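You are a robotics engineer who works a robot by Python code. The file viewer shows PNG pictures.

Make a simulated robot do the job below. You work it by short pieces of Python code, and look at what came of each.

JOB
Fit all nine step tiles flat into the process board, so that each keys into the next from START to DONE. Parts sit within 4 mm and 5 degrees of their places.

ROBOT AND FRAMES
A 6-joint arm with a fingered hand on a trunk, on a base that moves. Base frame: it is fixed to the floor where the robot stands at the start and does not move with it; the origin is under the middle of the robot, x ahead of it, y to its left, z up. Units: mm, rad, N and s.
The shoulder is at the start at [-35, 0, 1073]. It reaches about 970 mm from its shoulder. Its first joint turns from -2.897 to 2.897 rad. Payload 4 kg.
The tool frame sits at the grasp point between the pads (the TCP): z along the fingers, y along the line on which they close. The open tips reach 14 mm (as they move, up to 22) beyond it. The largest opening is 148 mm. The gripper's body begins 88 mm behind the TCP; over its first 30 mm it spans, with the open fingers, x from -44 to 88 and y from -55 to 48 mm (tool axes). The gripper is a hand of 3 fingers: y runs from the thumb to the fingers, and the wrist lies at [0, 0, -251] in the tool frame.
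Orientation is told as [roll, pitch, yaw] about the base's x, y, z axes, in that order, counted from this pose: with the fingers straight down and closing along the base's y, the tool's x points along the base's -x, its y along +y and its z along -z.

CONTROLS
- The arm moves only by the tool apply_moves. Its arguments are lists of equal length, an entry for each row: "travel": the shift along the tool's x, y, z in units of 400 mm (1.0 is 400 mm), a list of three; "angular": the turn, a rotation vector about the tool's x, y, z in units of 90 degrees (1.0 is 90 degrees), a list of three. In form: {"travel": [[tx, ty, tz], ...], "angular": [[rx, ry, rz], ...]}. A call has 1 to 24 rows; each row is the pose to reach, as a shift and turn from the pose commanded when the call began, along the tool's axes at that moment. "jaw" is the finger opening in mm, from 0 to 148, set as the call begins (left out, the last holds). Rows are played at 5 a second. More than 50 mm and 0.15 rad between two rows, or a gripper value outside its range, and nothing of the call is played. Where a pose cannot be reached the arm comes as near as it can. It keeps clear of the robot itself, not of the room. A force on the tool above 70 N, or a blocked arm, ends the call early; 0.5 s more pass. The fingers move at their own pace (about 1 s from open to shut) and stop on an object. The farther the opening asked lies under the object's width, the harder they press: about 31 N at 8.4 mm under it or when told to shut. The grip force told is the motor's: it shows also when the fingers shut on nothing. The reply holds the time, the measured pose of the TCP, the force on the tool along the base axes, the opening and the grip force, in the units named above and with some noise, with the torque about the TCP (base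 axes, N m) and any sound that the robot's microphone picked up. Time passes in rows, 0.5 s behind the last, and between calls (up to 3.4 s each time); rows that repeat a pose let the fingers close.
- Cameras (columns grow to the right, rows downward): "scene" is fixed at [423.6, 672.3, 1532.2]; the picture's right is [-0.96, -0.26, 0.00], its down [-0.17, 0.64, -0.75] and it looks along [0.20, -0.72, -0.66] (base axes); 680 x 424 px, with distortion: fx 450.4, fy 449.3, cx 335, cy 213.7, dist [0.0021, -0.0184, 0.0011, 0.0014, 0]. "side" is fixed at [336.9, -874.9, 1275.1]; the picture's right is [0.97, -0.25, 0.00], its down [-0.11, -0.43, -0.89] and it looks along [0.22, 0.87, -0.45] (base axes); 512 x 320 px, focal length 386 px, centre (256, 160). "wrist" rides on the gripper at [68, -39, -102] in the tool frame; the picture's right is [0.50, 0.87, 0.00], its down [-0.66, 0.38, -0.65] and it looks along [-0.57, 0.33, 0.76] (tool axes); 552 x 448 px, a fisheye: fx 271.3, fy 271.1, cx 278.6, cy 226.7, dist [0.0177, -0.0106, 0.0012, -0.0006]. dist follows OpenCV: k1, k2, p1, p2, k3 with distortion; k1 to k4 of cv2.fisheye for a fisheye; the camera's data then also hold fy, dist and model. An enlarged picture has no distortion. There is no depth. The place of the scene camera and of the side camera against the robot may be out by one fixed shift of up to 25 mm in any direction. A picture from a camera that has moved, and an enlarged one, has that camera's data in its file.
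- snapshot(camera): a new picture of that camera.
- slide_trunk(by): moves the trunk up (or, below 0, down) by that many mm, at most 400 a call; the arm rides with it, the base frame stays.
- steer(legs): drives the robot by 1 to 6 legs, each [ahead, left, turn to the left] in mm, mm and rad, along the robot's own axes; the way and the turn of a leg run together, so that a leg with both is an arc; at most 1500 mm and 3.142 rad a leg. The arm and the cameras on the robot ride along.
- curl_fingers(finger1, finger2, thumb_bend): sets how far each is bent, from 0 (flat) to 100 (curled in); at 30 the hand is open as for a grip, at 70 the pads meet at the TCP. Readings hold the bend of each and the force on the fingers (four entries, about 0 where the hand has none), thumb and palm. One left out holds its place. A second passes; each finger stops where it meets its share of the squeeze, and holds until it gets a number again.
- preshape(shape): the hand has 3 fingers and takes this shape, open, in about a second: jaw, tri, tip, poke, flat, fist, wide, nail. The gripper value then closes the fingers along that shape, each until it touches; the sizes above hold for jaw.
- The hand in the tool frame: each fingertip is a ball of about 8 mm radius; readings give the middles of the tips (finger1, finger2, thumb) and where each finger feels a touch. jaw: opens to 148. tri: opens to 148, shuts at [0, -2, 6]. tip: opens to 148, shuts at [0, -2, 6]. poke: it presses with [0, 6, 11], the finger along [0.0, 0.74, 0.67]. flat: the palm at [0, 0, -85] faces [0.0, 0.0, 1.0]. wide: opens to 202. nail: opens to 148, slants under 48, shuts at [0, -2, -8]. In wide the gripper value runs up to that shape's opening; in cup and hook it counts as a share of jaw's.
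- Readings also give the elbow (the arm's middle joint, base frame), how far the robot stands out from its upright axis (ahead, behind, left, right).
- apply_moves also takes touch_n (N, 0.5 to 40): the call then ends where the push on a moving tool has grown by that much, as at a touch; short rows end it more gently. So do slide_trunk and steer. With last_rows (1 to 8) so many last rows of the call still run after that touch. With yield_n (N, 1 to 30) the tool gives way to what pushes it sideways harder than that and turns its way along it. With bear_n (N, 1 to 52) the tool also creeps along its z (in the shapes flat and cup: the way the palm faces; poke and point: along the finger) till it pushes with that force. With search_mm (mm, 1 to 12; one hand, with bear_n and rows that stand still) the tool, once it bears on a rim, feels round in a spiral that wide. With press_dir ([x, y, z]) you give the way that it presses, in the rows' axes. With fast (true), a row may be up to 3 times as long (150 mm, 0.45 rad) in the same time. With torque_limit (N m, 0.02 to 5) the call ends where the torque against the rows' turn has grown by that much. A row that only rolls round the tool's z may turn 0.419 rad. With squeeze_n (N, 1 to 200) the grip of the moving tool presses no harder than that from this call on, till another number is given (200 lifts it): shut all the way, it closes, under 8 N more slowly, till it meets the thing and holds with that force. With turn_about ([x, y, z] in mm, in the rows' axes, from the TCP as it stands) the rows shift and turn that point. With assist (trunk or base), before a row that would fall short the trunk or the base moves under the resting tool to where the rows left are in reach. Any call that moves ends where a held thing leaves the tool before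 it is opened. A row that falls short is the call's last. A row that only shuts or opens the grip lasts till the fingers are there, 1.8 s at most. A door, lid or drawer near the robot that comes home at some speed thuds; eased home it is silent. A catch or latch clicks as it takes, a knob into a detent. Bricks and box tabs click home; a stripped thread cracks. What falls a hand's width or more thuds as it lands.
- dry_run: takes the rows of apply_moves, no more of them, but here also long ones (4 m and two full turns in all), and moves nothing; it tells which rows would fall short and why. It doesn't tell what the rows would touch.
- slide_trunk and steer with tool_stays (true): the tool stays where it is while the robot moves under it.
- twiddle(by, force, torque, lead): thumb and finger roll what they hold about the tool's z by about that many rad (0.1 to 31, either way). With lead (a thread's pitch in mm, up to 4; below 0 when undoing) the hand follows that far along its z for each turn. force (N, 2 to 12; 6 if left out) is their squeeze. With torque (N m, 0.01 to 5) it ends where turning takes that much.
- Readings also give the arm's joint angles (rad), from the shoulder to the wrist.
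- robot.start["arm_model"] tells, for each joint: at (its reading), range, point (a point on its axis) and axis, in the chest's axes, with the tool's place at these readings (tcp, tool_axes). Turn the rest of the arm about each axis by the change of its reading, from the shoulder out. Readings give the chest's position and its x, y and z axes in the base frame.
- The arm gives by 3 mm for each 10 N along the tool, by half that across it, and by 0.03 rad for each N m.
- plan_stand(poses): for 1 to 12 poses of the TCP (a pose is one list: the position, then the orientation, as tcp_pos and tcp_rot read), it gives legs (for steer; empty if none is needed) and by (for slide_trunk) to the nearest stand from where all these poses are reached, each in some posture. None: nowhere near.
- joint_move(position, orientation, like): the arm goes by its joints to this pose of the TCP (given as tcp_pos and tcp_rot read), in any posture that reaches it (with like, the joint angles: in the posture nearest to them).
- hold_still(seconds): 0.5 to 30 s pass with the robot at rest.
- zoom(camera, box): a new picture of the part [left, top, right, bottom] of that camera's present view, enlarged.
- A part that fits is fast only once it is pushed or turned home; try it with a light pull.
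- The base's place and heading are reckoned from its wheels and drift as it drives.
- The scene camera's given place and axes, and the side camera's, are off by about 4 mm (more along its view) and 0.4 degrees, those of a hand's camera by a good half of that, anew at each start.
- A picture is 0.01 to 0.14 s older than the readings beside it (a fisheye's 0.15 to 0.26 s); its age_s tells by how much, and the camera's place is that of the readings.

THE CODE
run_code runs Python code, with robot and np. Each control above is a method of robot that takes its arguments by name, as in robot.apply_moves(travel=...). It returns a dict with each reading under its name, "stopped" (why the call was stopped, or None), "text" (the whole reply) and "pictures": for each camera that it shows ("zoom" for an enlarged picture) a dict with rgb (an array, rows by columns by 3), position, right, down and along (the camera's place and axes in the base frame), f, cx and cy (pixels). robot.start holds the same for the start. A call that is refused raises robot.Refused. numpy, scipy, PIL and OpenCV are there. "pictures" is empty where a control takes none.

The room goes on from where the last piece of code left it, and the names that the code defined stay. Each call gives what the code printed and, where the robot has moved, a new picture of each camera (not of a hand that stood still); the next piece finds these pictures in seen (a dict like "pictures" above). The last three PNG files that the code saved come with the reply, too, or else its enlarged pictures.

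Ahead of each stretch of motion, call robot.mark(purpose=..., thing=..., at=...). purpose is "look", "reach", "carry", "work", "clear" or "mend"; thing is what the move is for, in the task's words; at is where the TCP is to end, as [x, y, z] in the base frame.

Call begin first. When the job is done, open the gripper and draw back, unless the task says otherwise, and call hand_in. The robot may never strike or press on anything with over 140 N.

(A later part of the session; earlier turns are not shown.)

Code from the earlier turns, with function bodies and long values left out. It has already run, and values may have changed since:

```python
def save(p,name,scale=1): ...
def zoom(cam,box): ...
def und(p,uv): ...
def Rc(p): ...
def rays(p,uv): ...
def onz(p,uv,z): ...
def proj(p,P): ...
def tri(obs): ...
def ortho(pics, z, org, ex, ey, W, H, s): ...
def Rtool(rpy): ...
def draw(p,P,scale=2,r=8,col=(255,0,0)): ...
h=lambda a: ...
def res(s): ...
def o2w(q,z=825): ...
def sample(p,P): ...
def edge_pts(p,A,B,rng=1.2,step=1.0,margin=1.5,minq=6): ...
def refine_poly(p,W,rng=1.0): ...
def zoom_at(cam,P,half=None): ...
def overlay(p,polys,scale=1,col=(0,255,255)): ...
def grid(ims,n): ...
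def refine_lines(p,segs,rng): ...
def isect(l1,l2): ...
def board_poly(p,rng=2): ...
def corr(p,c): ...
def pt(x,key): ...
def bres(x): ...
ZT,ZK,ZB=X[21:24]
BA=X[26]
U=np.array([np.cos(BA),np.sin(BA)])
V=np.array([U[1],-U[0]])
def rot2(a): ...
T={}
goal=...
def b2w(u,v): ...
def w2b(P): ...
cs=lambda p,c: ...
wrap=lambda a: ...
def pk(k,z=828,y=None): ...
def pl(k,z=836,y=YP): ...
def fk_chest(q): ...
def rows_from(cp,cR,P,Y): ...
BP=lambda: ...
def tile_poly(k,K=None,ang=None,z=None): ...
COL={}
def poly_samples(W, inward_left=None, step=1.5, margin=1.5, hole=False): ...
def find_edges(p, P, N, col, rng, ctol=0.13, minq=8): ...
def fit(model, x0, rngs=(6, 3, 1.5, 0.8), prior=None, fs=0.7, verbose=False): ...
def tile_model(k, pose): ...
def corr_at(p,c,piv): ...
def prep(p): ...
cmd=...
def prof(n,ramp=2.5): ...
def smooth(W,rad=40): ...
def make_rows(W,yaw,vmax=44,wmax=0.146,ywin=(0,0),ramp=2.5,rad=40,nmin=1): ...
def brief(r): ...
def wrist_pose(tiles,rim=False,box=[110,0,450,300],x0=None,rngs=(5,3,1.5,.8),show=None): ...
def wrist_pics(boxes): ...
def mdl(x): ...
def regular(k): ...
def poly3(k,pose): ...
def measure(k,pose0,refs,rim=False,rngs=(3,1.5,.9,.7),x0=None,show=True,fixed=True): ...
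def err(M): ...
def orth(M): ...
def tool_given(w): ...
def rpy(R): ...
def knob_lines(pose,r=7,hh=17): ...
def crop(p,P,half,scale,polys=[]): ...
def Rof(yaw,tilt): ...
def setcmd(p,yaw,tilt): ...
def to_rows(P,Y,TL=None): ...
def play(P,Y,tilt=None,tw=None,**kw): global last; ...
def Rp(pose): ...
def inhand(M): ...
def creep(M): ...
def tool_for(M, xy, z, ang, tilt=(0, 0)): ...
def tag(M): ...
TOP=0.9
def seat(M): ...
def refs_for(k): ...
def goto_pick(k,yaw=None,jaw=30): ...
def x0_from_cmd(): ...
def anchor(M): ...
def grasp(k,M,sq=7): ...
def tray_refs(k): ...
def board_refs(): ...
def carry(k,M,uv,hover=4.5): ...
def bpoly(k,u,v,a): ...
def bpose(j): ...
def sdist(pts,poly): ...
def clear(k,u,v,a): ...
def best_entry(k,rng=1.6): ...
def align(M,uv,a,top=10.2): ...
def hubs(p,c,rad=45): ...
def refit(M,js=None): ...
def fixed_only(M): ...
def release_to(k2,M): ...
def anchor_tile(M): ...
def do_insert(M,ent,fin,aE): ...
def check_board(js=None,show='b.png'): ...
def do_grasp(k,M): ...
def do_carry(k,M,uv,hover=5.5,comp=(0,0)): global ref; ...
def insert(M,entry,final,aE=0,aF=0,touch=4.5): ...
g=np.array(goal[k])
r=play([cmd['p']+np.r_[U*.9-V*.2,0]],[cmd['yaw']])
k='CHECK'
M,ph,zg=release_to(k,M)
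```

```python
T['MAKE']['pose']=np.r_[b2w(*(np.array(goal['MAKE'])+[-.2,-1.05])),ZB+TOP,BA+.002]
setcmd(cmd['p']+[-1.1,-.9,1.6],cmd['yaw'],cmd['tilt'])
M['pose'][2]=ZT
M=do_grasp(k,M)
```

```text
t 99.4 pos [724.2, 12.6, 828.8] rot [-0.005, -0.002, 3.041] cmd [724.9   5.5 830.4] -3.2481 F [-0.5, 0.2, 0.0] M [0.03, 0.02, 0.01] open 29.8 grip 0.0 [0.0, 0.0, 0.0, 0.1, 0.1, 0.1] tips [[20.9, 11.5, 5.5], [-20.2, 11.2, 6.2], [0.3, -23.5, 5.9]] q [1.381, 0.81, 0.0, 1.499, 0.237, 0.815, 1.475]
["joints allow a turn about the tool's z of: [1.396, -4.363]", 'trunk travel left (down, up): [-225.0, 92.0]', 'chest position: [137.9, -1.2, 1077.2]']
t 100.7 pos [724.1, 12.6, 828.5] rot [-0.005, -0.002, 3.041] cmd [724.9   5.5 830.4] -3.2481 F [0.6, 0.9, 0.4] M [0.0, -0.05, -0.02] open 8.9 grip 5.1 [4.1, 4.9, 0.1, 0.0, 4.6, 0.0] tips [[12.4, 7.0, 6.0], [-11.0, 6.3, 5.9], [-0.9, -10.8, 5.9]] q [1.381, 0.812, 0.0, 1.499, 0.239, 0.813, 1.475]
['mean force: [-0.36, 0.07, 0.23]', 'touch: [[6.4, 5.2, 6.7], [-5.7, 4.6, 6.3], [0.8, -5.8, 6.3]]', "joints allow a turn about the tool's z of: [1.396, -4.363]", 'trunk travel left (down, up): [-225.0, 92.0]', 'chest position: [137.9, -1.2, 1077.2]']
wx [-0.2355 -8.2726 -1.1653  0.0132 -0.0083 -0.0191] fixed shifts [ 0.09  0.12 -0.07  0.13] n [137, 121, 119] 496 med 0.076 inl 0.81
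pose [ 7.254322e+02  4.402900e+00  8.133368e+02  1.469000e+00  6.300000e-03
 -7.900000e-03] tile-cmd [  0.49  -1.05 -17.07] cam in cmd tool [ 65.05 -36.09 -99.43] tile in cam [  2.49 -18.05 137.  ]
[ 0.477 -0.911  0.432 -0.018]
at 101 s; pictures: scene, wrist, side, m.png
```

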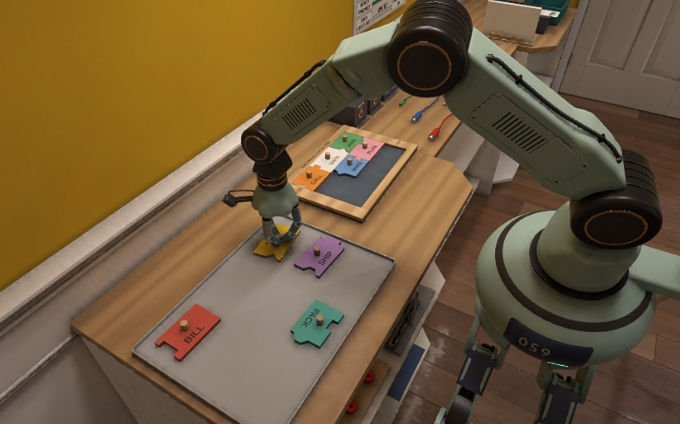

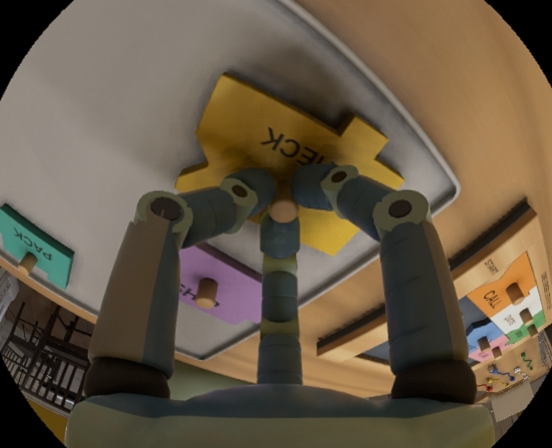

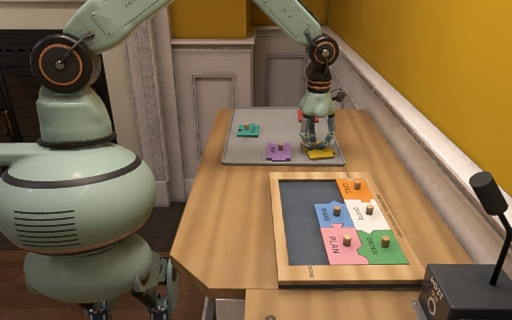

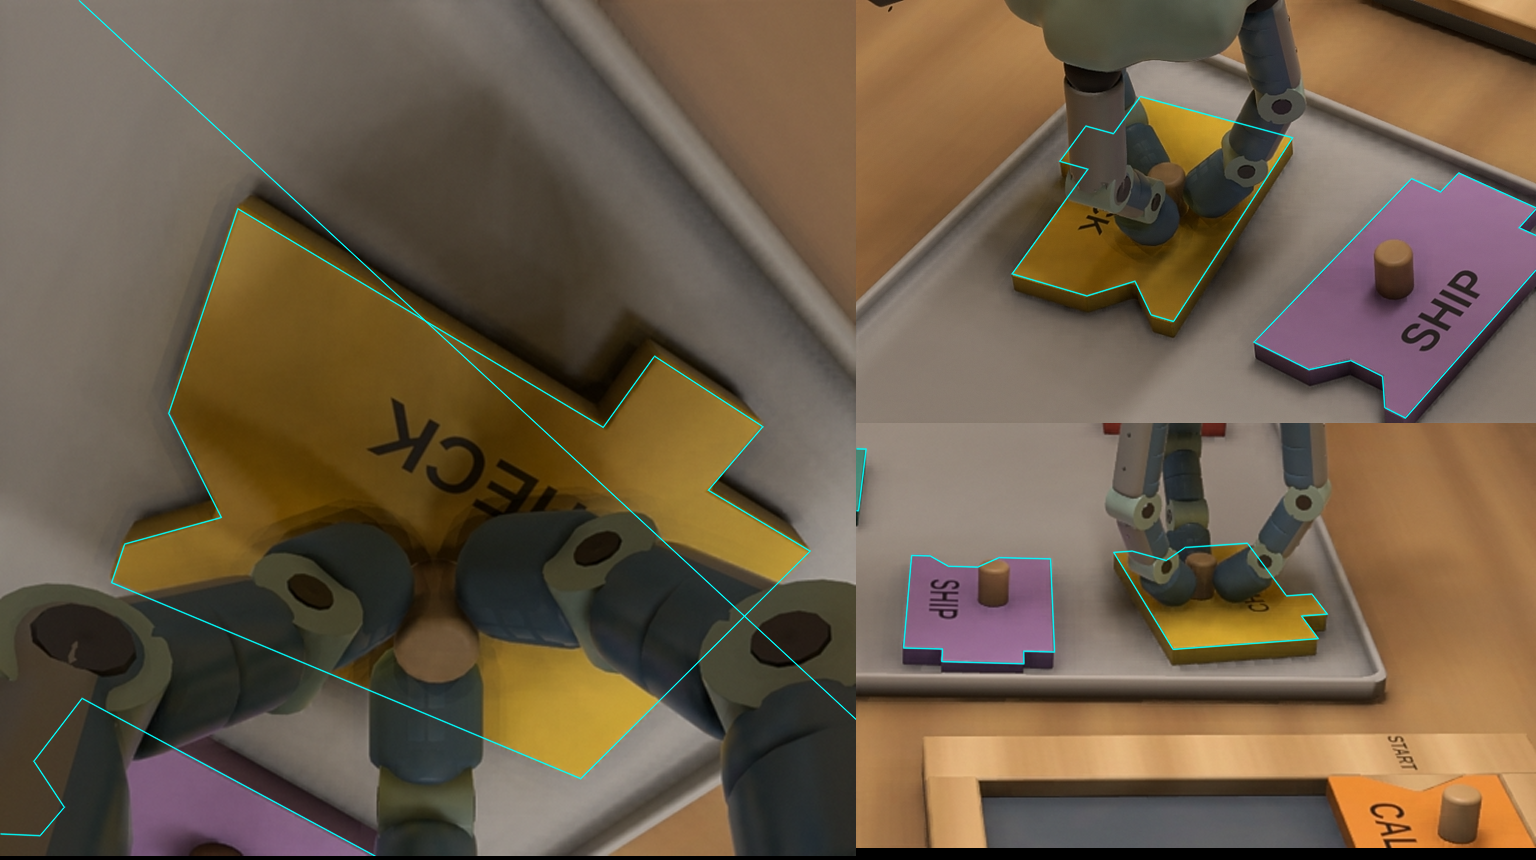

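```python
M=do_carry(k,M,np.array(goal[k])+[-.2,0])
ent,aE=best_entry(k)
```

```text
24 rows 3.005 every row is in reach
t 106.0 pos [663.6, -217.1, 848.9] rot [0.006, -0.001, -0.237] cmd [ 664.5 -222.5  851.4] -0.2435 F [-0.3, -0.7, -0.7] M [0.03, 0.01, -0.02] open 9.3 grip 6.7 [6.1, 6.9, 0.0, 0.1, 6.1, 0.1] tips [[12.0, 6.6, 5.5], [-11.0, 6.3, 5.9], [-0.9, -10.8, 5.9]] q [1.792, 0.838, 0.0, 1.518, 0.23, 0.838, -1.937]
['touch: [[6.9, 5.4, 5.0], [-4.8, 4.2, 6.1], [1.0, -5.2, 6.0]]', "joints allow a turn about the tool's z of: [4.887, -1.047]", 'trunk travel left (down, up): [-225.0, 92.0]', 'chest position: [137.9, -1.1, 1077.2]']
wx [ 6.3287e+00 -2.9787e+00 -2.7672e+00 -4.2000e-03 -1.1000e-03 -7.0000e-03] fixed shifts [ 0.   -0.01 -0.16 -0.29] n [162, 153, 165] 2010 med 0.106 inl 0.8
pose [ 6.638192e+02 -2.199842e+02  8.338287e+02 -1.815200e+00  4.700000e-03
  1.200000e-03] tile-cmd [ -0.73   2.5  -17.53] cam in cmd tool [ 65.05 -37.69 -96.77] tile in cam [  2.69 -18.13 135.6 ]
ERR u,v [-1.46  0.71] yaw deg -0.33 top above rim 13.04 tilt [0.005 0.001]
in-hand shift (tool) [ 0.95 -0.31 -1.01] turn [0.008 0.002 0.019]
fixed only: ERR u,v [-1.88  0.77] yaw deg -0.2 top above rim 13.06 tilt [0.01 0.  ]
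[151, 164] 0.057
refit QUOTE [-0.93 -0.37] 0.12 was [-0.94 -0.36] 0.04 472 0.94
refit PLAN [ 0.02 -0.61] 0.07 was [ 0.14 -0.55] -0.15 455 0.89
refit MAKE [ 0.72 -1.06] 0.13 was [-0.2  -1.05] 0.11 694 0.7
entry [-0.5   -0.5    0.     0.803] {'rim': np.float64(0.8), 'CALL': np.float64(0.86), 'QUOTE': np.float64(0.8), 'MAKE': np.float64(0.87)}
at 106 s; pictures: scene, wrist, side, m.png
```

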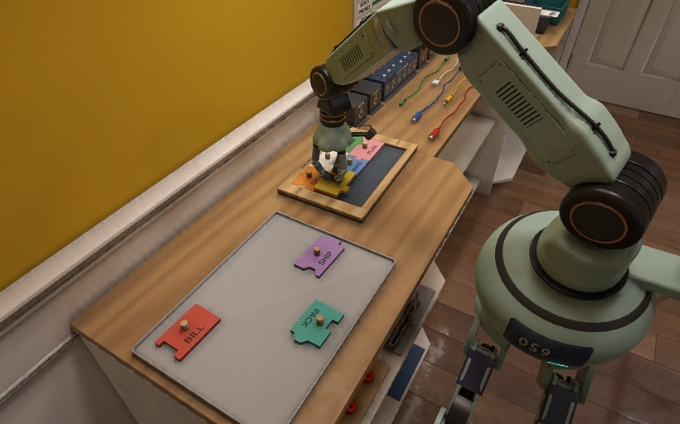

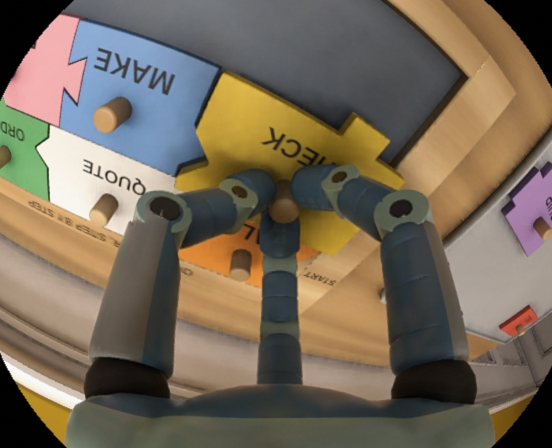

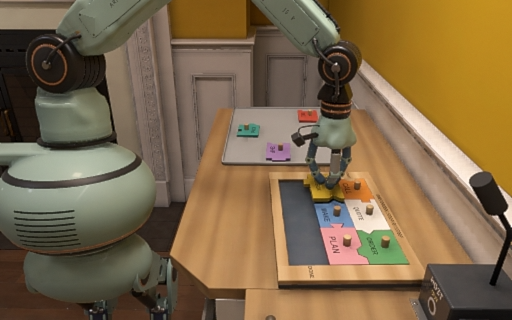

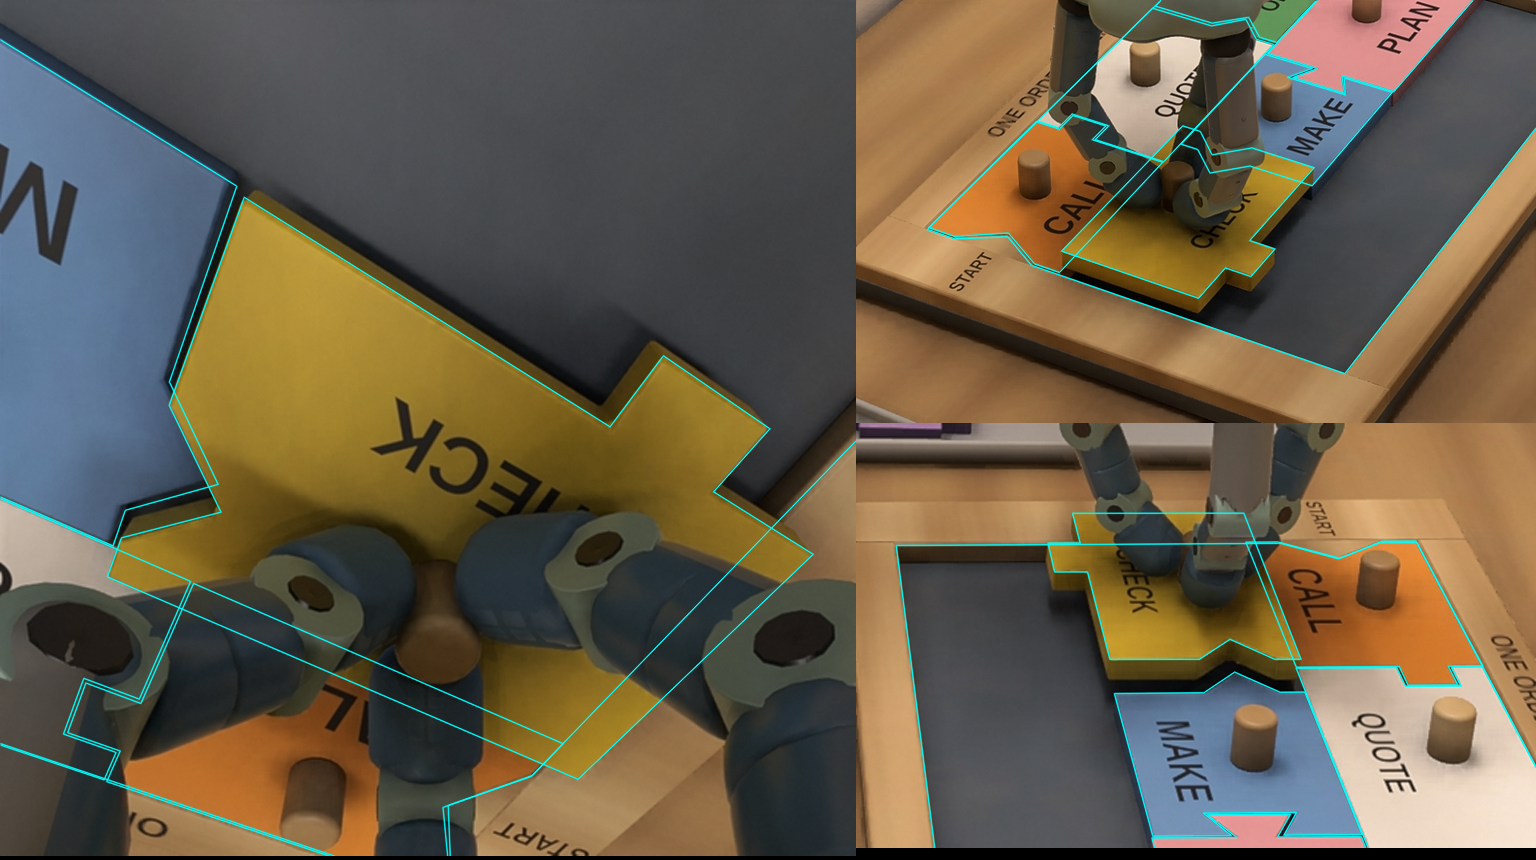

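```python
def align(M,uv,a,top=10.4):
    tag(M);p,y,tl=tool_for(M,b2w(*uv),ZB+top,BA+a);p0=cmd['p'].copy();y0=cmd['yaw']
    g=np.array([.45,.88,1,1]);gz=np.array([.15,.6,.92,1])
    P=np.c_[p0[:2]+g[:,None]*(p-p0)[:2],p0[2]+gz*(p[2]-p0[2])]
    r=play(P,y0+g*(y-y0),tilt=tl,tw=g);brief(r)
    return np.r_[b2w(*uv),ZB+top,BA+a,0,0]
T['MAKE']['pose']=np.r_[b2w(*(np.array(goal['MAKE'])+[.1,-1.05])),ZB+TOP,BA+.002]
M['pose']=M['xf'].copy();anchor_tile(M);g=np.array(goal[k])
pred=align(M,g+[-.4,-.45],0)
M=measure(k,pred,board_refs(),rim=True,rngs=(3,1.5,.9,.6),x0=x0_from_cmd());err(M);M['xf']=fixed_only(M)
def edge_report(M,j,pose,pics,hole=False):
    if j=='rim': W=BP()[:,:2];P,N,I=poly_samples(W,hole=True,step=1.5);P=np.c_[P,np.full(len(P),ZB)];N=np.c_[N,np.zeros(len(N))]
    else: _,_,I=poly_samples(T[j]['loc']);P,N=tile_model(j,pose);W=T[j]['loc']
    for nm,ps in pics.items():
        D=np.full(len(P),np.nan)
        for p in ps:
            uv,ok=find_edges(p,P,N,COL[j],1.2)
            d=rays(p,uv);Q=p['position']+d*((P[:,2]-p['position'][2])/d[:,2])[:,None]
            m=ok&np.isnan(D);D[m]=np.sum((Q-P)*N,1)[m]
        print(j,nm,' '.join(f"{i}:{np.nanmedian(D[I==i]):+.2f}({np.sum(~np.isnan(D[I==i]))})" for i in range(len(W)) if np.sum(~np.isnan(D[I==i]))>=4))
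pics={'wrist':M['W'],'scene':M['F'][:1],'side':M['F'][1:]}
for j,po in ((k,M['pose']),('MAKE',T['MAKE']['pose']),('rim',None)):
    if j!='rim': print(T[j]['loc'].round(1).tolist())
    edge_report(M,j,po,pics)
```

```text
anchor [-0.69  2.92 -0.31]
t 107.0 pos [664.8, -218.3, 845.4] rot [-0.003, -0.004, -0.23] cmd [ 664.7 -221.1  848.4] -0.24 F [0.0, -0.1, -0.3] M [-0.01, -0.01, -0.02] open 9.3 grip 6.7 [6.0, 7.0, 0.1, 0.1, 6.1, 0.1] tips [[12.0, 6.6, 5.5], [-11.0, 6.3, 5.9], [-0.9, -10.8, 5.9]] q [1.791, 0.843, 0.0, 1.517, 0.223, 0.827, -1.941]
['touch: [[6.8, 4.7, 4.8], [-5.7, 4.1, 6.3], [1.1, -5.1, 6.1]]', "joints allow a turn about the tool's z of: [4.887, -1.047]", 'trunk travel left (down, up): [-225.0, 92.0]', 'chest position: [138.0, -1.2, 1077.2]']
wx [ 5.1414e+00 -3.3230e+00  2.4100e-02 -3.1000e-03  2.0000e-03 -1.4900e-02] fixed shifts [ 0.05 -0.12 -0.16 -0.29] n [145, 155, 162] 2092 med 0.096 inl 0.74
pose [ 6.646442e+02 -2.213575e+02  8.308050e+02 -1.805500e+00  3.800000e-03
 -9.000000e-04] tile-cmd [ -0.05  -0.23 -17.59] cam in cmd tool [ 64.35 -39.73 -98.53] tile in cam [  3.16 -18.64 137.22]
ERR u,v [-0.32 -0.42] yaw deg 0.23 top above rim 10.01 tilt [ 0.004 -0.001]
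fixed only: ERR u,v [-0.22 -0.43] yaw deg 0.25 top above rim 9.99 tilt [ 0.002 -0.   ]
[160, 162] 0.06
[[51.4, -38.5], [-7.5, -38.5], [-7.5, -50.4], [-28.6, -50.4], [-28.6, -38.5], [-51.4, -38.5], [-51.4, 26.5], [51.4, 26.5], [51.4, 17.6], [38.6, 4.7], [51.4, -8.1]]
CHECK wrist 0:+0.14(38) 1:-0.25(6) 2:-0.04(13) 3:+0.45(6) 4:-0.45(14) 5:+0.14(21) 6:+1.08(20) 7:+1.29(4) 8:+0.03(11) 9:+0.63(11) 10:+0.73(19)
CHECK scene 0:-0.04(38) 1:+0.46(6) 2:+0.05(13) 3:-0.51(6) 4:-0.00(14) 5:+0.05(42) 6:+0.12(37)
CHECK side 0:+0.05(38) 1:+0.14(6) 2:+0.09(13) 3:+0.11(6) 4:+0.04(14) 5:-0.25(15) 6:-0.00(27) 7:-0.01(4) 8:-0.16(11) 9:+0.26(11) 10:+0.11(19)
[[40.4, -38.5], [-40.4, -38.5], [-40.4, -8.0], [-53.3, 5.1], [-40.4, 18.1], [-40.4, 26.5], [40.4, 26.5], [40.4, 2.3], [28.6, 8.8], [28.6, -20.7], [40.4, -14.1]]
MAKE wrist 0:+0.00(52) 1:-0.32(19) 3:-0.63(7) 4:-0.66(4) 5:+0.33(52) 6:+0.64(15) 7:-0.01(7) 8:+0.43(18) 9:-0.29(8) 10:+0.64(15)
MAKE scene 0:-0.03(52) 5:+0.49(8) 6:-0.04(15) 7:+0.11(7) 8:-0.24(17) 9:+0.01(8) 10:-0.03(15)
MAKE side 0:-0.03(52) 1:+0.26(19) 2:-0.20(8) 3:+0.05(9) 4:+0.30(4) 5:+0.43(52) 6:+0.64(15) 7:-0.04(7) 8:+0.43(18) 9:-0.11(8) 10:-0.50(15)
rim wrist 0:-0.53(132) 1:-0.28(9) 2:+0.01(82) 3:+0.53(46) 4:+0.08(12)
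rim scene 0:+0.07(78) 2:-0.03(122) 3:+0.03(96) 4:+0.92(14) 5:+1.04(13) 6:-0.11(8)
rim side 0:+0.28(95) 2:-0.03(128) 3:-0.20(48) 4:-0.59(14) 5:-0.89(13)
at 107 s; pictures: scene, wrist, side, m.png
```

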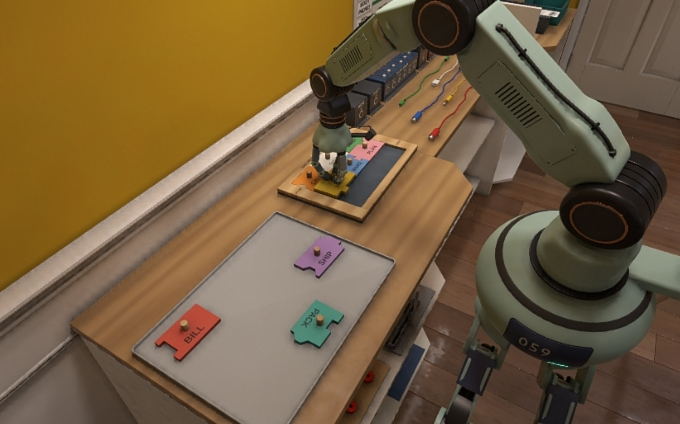

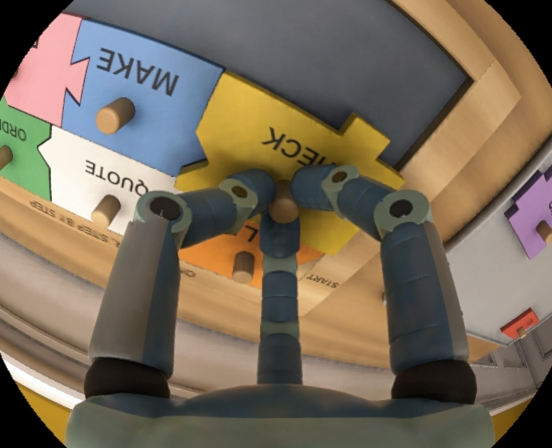

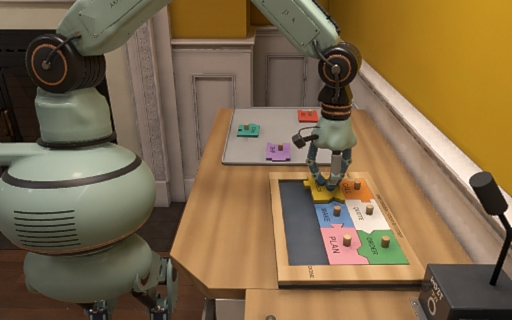

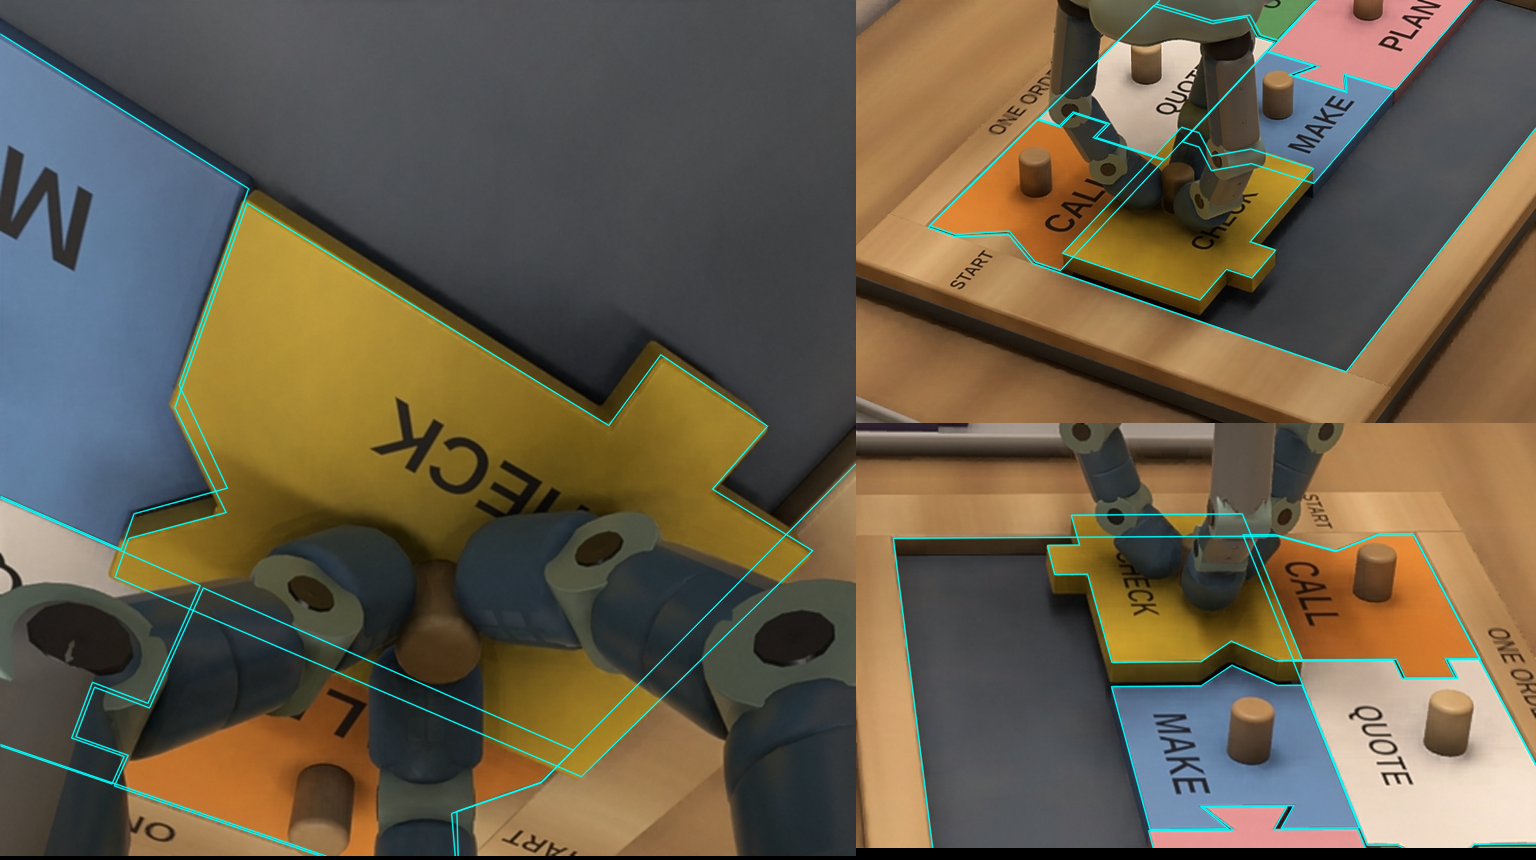

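```python
M['pose']=M['xf'].copy()
def do_insert(M,ent,fin,aE):
    k=M['k'];pred=insert(M,ent,fin,aE,0)
    M=measure(k,pred,board_refs(),rim=True,rngs=(2.5,1.5,.9,.6,.45),x0=x0_from_cmd());err(M);M['xf']=fixed_only(M)
    print({j:round(float(x),2) for j,x in clear(k,*w2b(M['xf'][:2]),wrap(M['xf'][3]-BA)).items()});return M
M=do_insert(M,g+[-.5,-.55],g+[-.5,-.9],0)
```

```text
t 109.2 pos [665.1, -215.9, 836.9] rot [-0.002, -0.005, -0.241] cmd [ 665.2 -220.9  838.6] -0.2444 F [0.5, 0.0, 0.8] M [-0.01, 0.0, 0.02] open 9.3 grip 7.1 [6.1, 6.3, 0.1, 0.0, 6.3, 0.0] tips [[12.0, 6.6, 5.5], [-11.0, 6.3, 5.9], [-0.9, -10.8, 5.9]] q [1.787, 0.857, 0.0, 1.517, 0.227, 0.812, -1.932]
['touch: [[6.6, 3.2, 4.3], [-4.9, 4.2, 6.0], [1.5, -5.2, 5.7]]', "joints allow a turn about the tool's z of: [4.887, -1.047]", 'trunk travel left (down, up): [-225.0, 92.0]', 'chest position: [138.0, -1.2, 1077.2]']
wx [ 6.1990e+00 -4.4527e+00 -4.1400e-02 -5.4000e-03  5.8000e-03 -7.5000e-03] fixed shifts [ 0.07 -0.04 -0.16 -0.27] n [155, 167, 162] 2112 med 0.097 inl 0.81
pose [ 6.653477e+02 -2.208343e+02  8.223888e+02 -1.805200e+00  8.000000e-04
  1.000000e-03] tile-cmd [  0.13   0.09 -16.21] cam in cmd tool [ 63.8  -38.93 -99.36] tile in cam [  2.87 -18.39 136.45]
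ERR u,v [-1.   -0.98] yaw deg 0.25 top above rim 1.6 tilt [0.001 0.001]
fixed only: ERR u,v [-1.05 -0.95] yaw deg 0.17 top above rim 1.62 tilt [0.001 0.003]
[168, 162] 0.052
{'rim': 0.18, 'CALL': 0.48, 'QUOTE': 0.23, 'MAKE': 1.28}
at 109 s; pictures: scene, wrist, side, m.png
```

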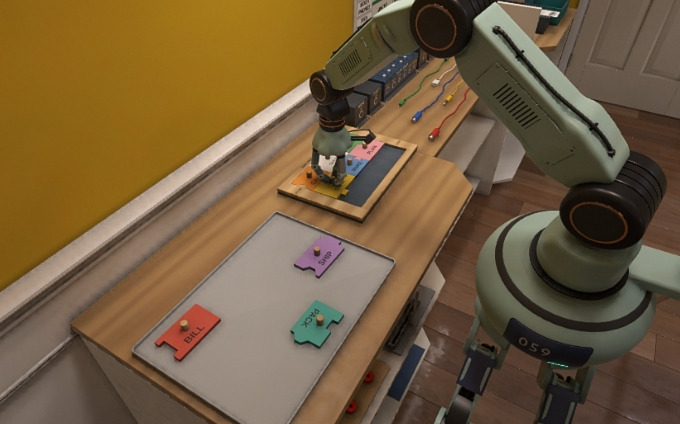

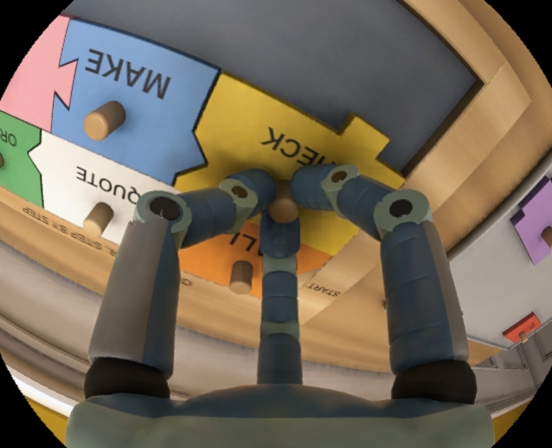

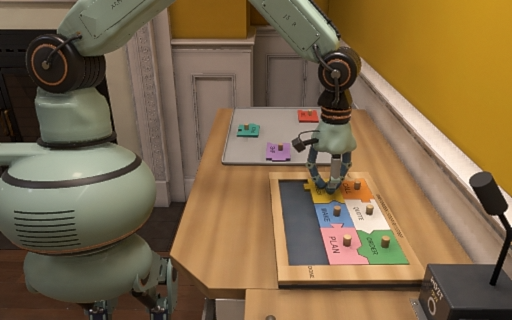

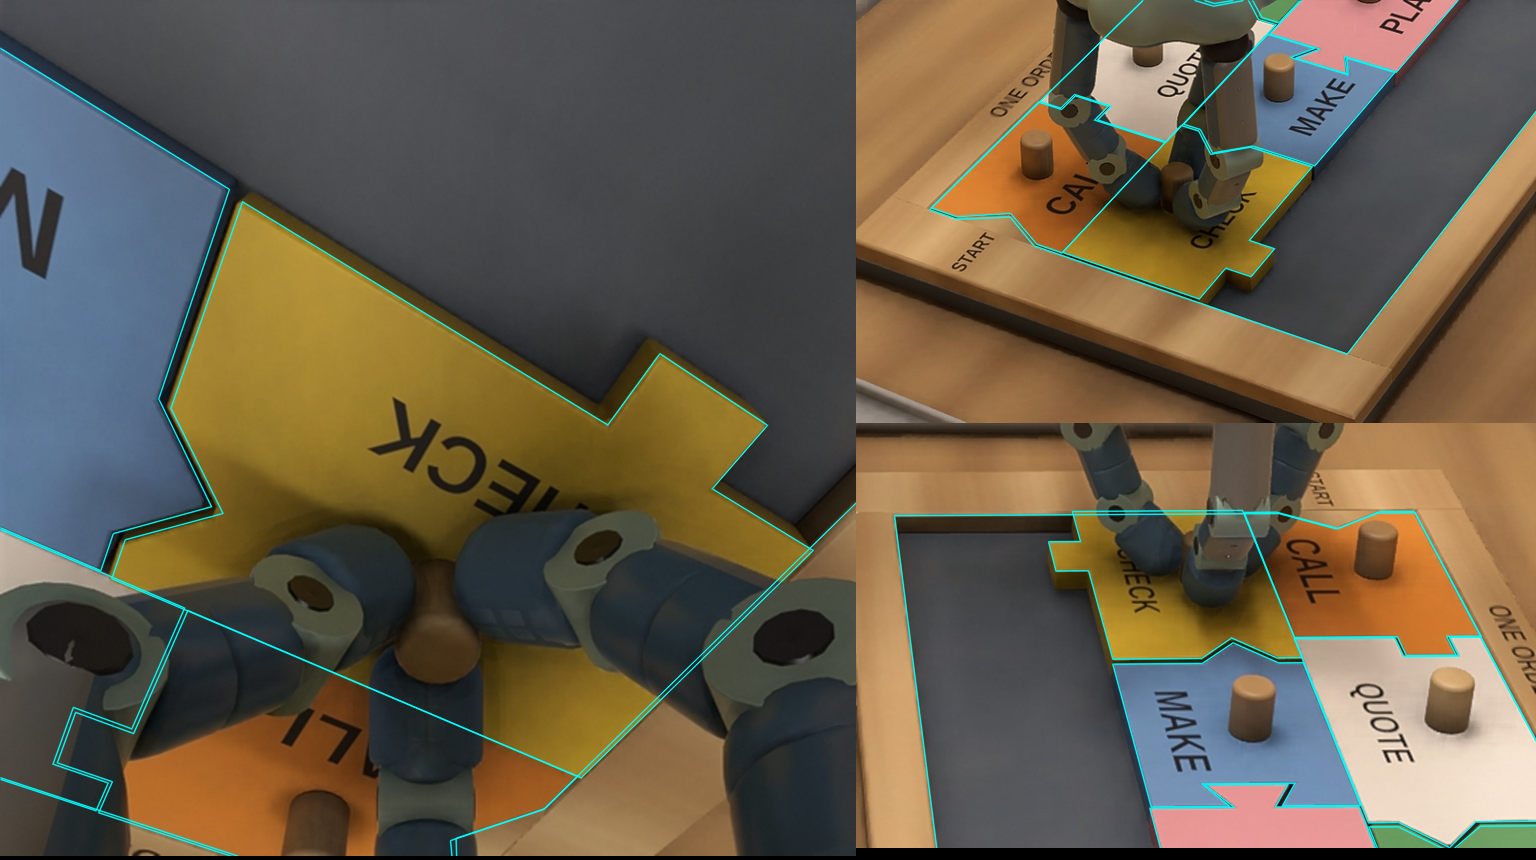

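```python
tgt=cmd['p']+np.r_[U*.7,-1.3]
robot.mark(purpose='work',thing='CHECK tile',at=[float(v) for v in tgt])
r=play([cmd['p']+np.r_[U*.7,-.5],tgt],[cmd['yaw']]*2);brief(r)
M=measure(k,M['xf']+np.r_[U*.5,-.7,0,0,0],board_refs(),rim=True,rngs=(1.5,.9,.6,.45),x0=M['wx']);err(M);M['xf']=fixed_only(M)
```

```text
t 109.9 pos [664.6, -217.4, 835.5] rot [-0.002, -0.005, -0.241] cmd [ 665.1 -221.6  837.3] -0.2444 F [0.0, 0.6, 1.2] M [0.02, 0.0, -0.01] open 9.8 grip 7.1 [6.8, 7.0, 0.0, 0.1, 6.1, 0.0] tips [[12.0, 6.6, 5.5], [-10.4, 5.6, 5.5], [-0.9, -10.8, 5.9]] q [1.789, 0.859, 0.0, 1.517, 0.227, 0.81, -1.936]
['touch: [[7.0, 3.3, 4.2], [-7.0, 4.1, 6.3], [0.6, -4.9, 6.4]]', "joints allow a turn about the tool's z of: [4.887, -1.047]", 'trunk travel left (down, up): [-225.0, 92.0]', 'chest position: [137.7, -1.0, 1077.3]']
wx [ 4.9527e+00 -3.3009e+00 -7.9750e-01 -1.8000e-03  2.4000e-03 -7.9000e-03] fixed shifts [ 0.09 -0.04 -0.2  -0.3 ] n [160, 168, 137] 2115 med 0.099 inl 0.83
pose [ 6.644878e+02 -2.214536e+02  8.218242e+02 -1.803300e+00 -2.000000e-03
 -3.000000e-04] tile-cmd [ -0.57   0.15 -15.47] cam in cmd tool [ 64.56 -39.09 -99.21] tile in cam [  2.62 -18.04 135.79]
ERR u,v [-0.19 -0.29] yaw deg 0.36 top above rim 1.03 tilt [-0.002 -0.   ]
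fixed only: ERR u,v [-0.14 -0.39] yaw deg 0.47 top above rim 0.89 tilt [-0. -0.]
[168, 149] 0.054
at 110 s; pictures: scene, wrist, side, m.png
```

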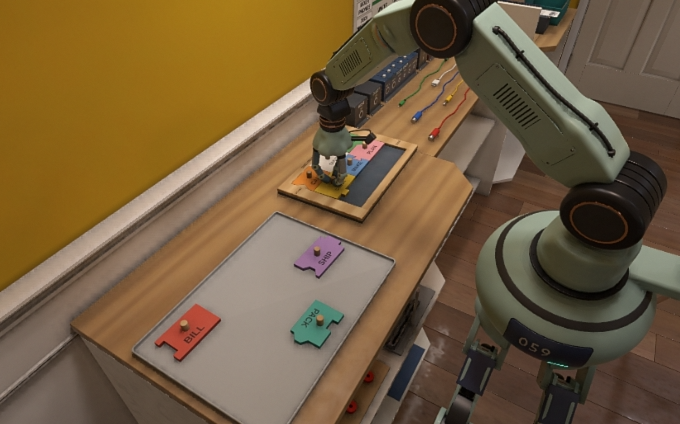

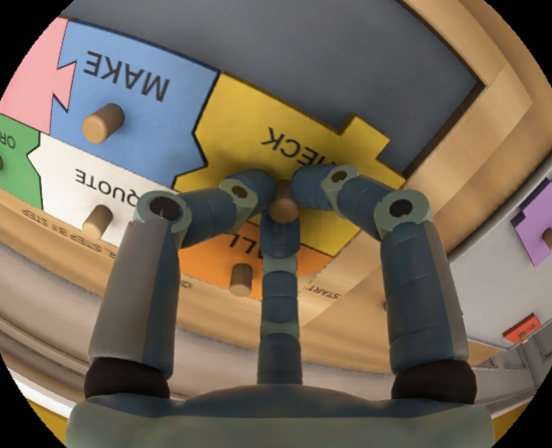

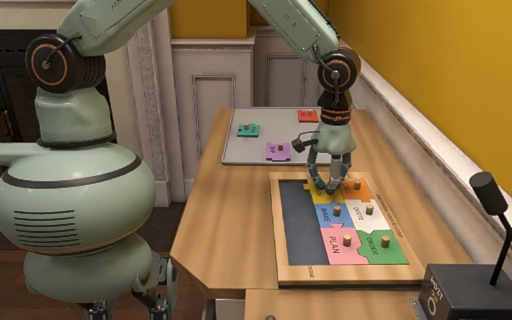

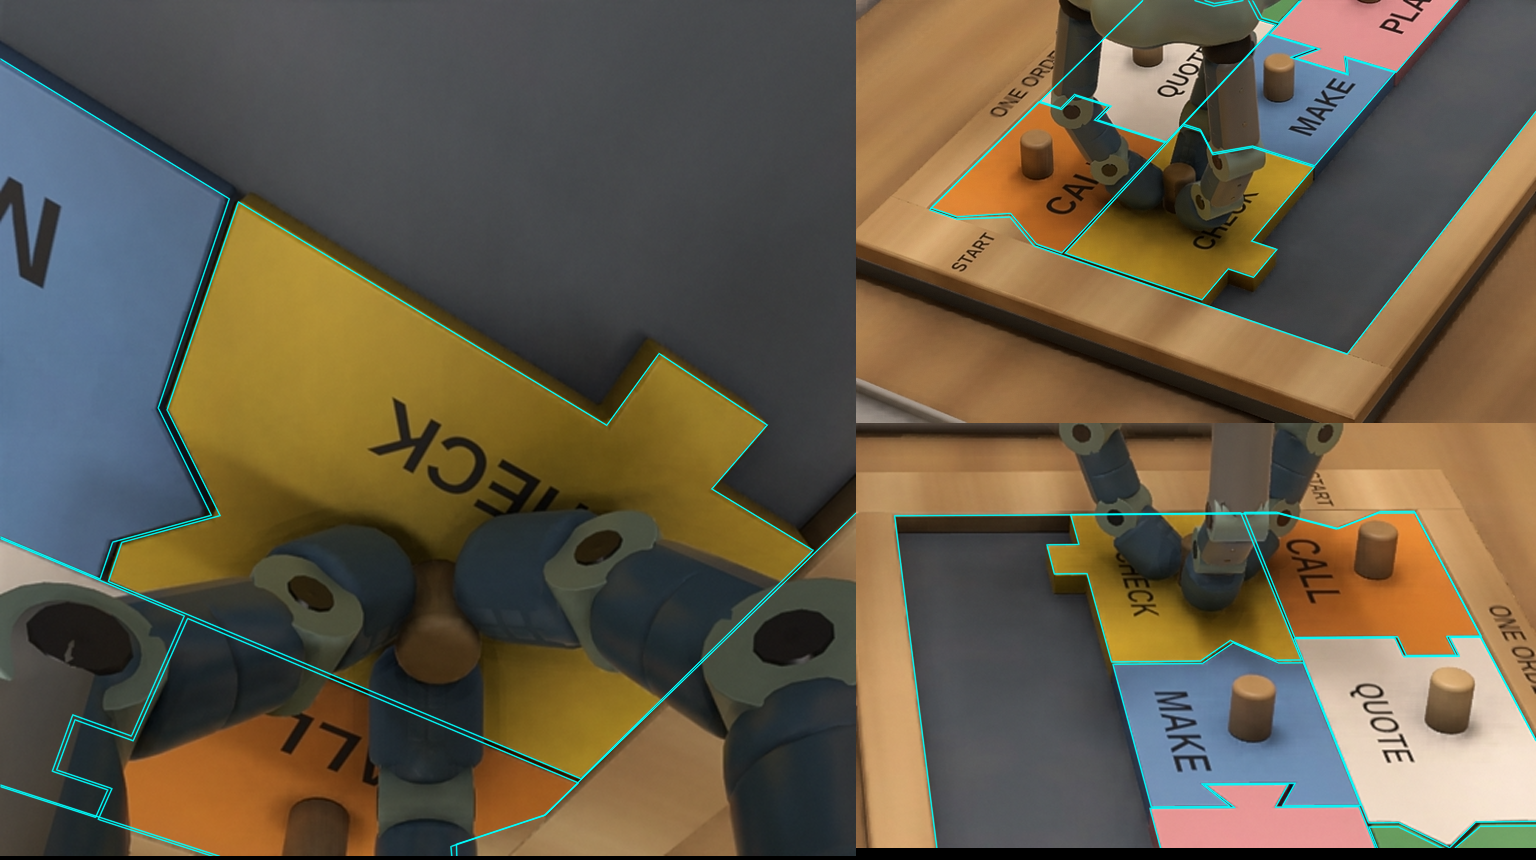

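```python
M['pose']=M['xf'].copy()
k='PACK'
M,ph,zg=release_to(k,M)
xs=check_board(['CHECK','MAKE'])
```

```text
t 113.3 pos [574.7, 192.9, 852.1] rot [0.006, -0.001, -0.238] cmd [576.8 188.9 854.4] -0.2444 F [-0.7, 0.0, -0.3] M [-0.03, 0.0, 0.03] open 29.3 grip 0.1 [0.1, 0.1, 0.0, 0.0, 0.0, 0.1] tips [[20.6, 10.9, 6.5], [-20.5, 11.4, 5.6], [-0.8, -22.0, 5.8]] q [1.002, 0.478, 0.0, 1.974, 0.258, 0.611, -1.194]
["joints allow a turn about the tool's z of: [4.189, -1.745]", 'trunk travel left (down, up): [-225.0, 92.0]', 'chest position: [137.9, -1.2, 1077.2]']
wx [ 8.1463e+00 -2.1657e+00 -8.9890e-01 -7.1000e-03  3.5000e-03 -4.3000e-03] fixed shifts [ 0.09 -0.12 -0.15  0.2 ] n [101, 91, 104] 402 med 0.118 inl 0.75
pose [5.767977e+02 1.886577e+02 8.129585e+02 1.268200e+00 7.500000e-03
 2.200000e-03] tile-cmd [-3.000e-02 -2.800e-01 -4.145e+01] cam in cmd tool [ 62.77 -39.99 -98.5 ] tile in cam [  2.92 -34.66 154.58]
[-0.029 -0.284  0.054  0.001]
hand by wrist fit [ 2.82 -2.03 -0.5 ] z by given -1.51 z by reading -1.01
CHECK [0, 225] ERR u,v [-0.77 -0.73] yaw deg 0.25 top above rim 0.33 tilt [-0.002 -0.003]
MAKE [0, 205] ERR u,v [ 2.76 -0.45] yaw deg -0.01 top above rim 3.21 tilt [-0.008 -0.   ]
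at 113 s; pictures: scene, wrist, side, m.png
```

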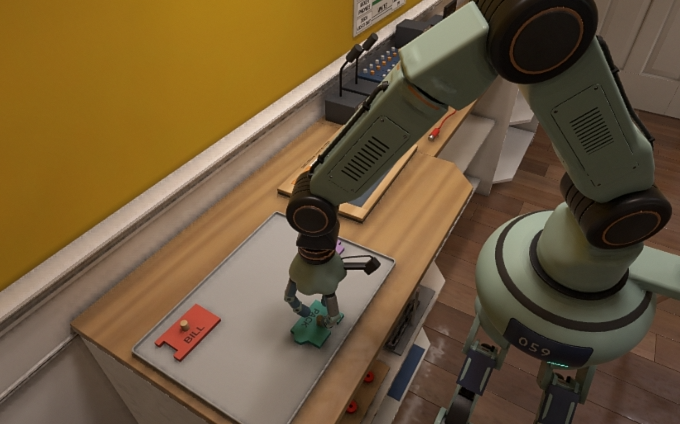

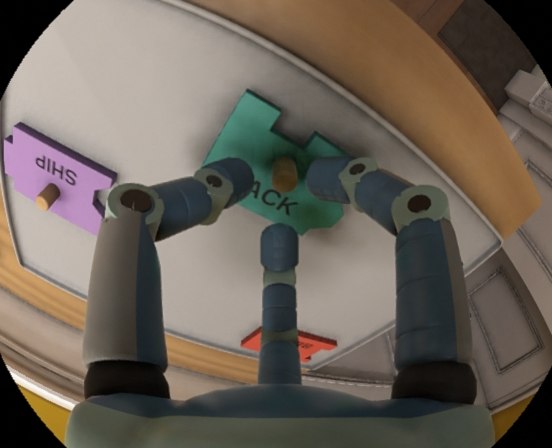

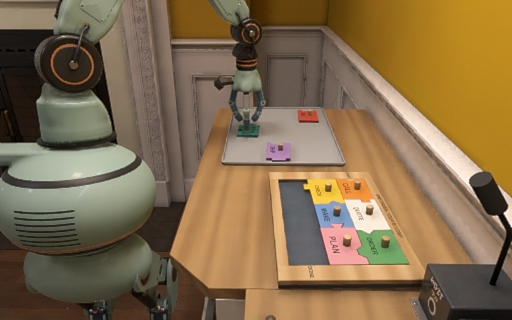

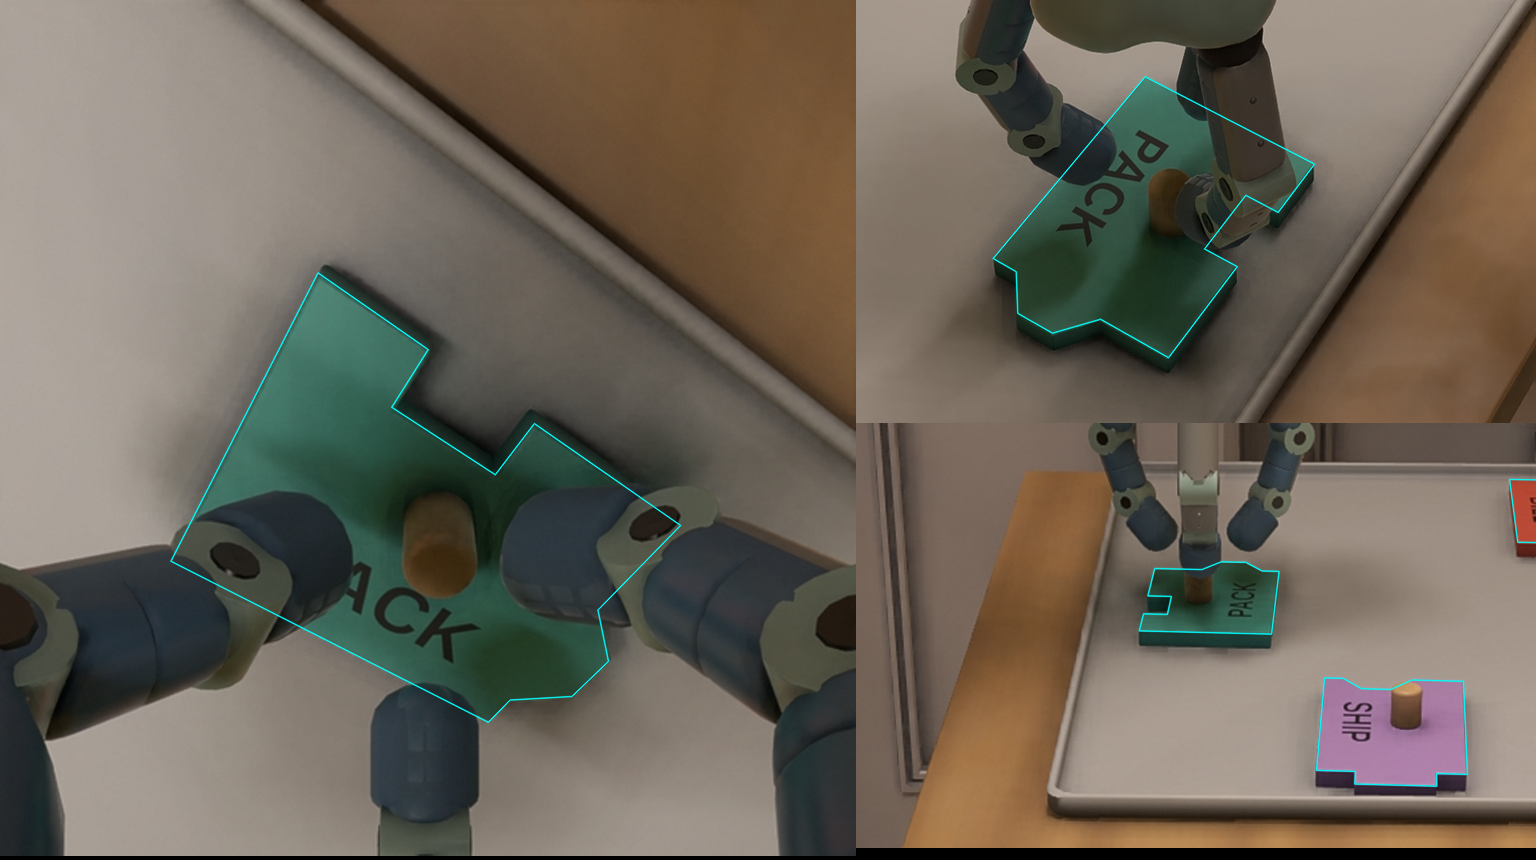

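```python
setcmd(cmd['p']+[1.5,-2.0,-.9],cmd['yaw'],cmd['tilt'])
M['pose'][2]=ZT
M=do_grasp(k,M)
```

```text
t 115.1 pos [571.4, 193.8, 829.2] rot [0.006, -0.001, -0.238] cmd [576.8 188.7 830.4] -0.2444 F [-0.6, -0.2, 0.4] M [0.0, 0.0, 0.0] open 29.3 grip 0.0 [0.0, 0.1, 0.0, 0.0, 0.0, 0.0] tips [[20.6, 10.9, 6.5], [-20.5, 11.4, 5.6], [-0.8, -22.0, 5.8]] q [0.99, 0.524, 0.0, 1.983, 0.279, 0.557, -1.208]
["joints allow a turn about the tool's z of: [4.189, -1.745]", 'trunk travel left (down, up): [-225.0, 92.0]', 'chest position: [137.9, -1.2, 1077.2]']
t 116.4 pos [571.4, 193.8, 829.2] rot [0.006, -0.001, -0.238] cmd [576.8 188.7 830.4] -0.2444 F [0.0, -0.1, 0.4] M [0.0, -0.03, -0.02] open 11.2 grip 6.4 [5.1, 5.2, 0.0, 0.1, 5.0, 0.0] tips [[12.1, 5.0, 4.9], [-10.6, 5.7, 6.2], [-0.6, -12.1, 4.9]] q [0.99, 0.524, 0.0, 1.983, 0.279, 0.557, -1.208]
['mean force: [0.26, -0.05, 0.14]', 'touch: [[6.9, 3.7, 6.7], [-5.2, 4.3, 5.2], [1.1, -5.8, 4.7]]', "joints allow a turn about the tool's z of: [4.189, -1.745]", 'trunk travel left (down, up): [-225.0, 92.0]', 'chest position: [138.0, -1.2, 1077.2]']
wx [ 7.8864e+00 -3.9163e+00 -2.1833e+00 -4.0000e-03  2.4000e-03 -5.2000e-03] fixed shifts [-0.04 -0.53 -0.17  0.2 ] n [66, 49, 88] 407 med 0.092 inl 0.82
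pose [5.760138e+02 1.880760e+02 8.135933e+02 1.268900e+00 1.220000e-02
 1.480000e-02] tile-cmd [ -0.78  -0.58 -16.81] cam in cmd tool [ 64.75 -39.62 -97.91] tile in cam [  1.2  -18.27 135.83]
[-0.813 -0.866  0.688  0.002]
at 116 s; pictures: scene, wrist, side, m.png
```

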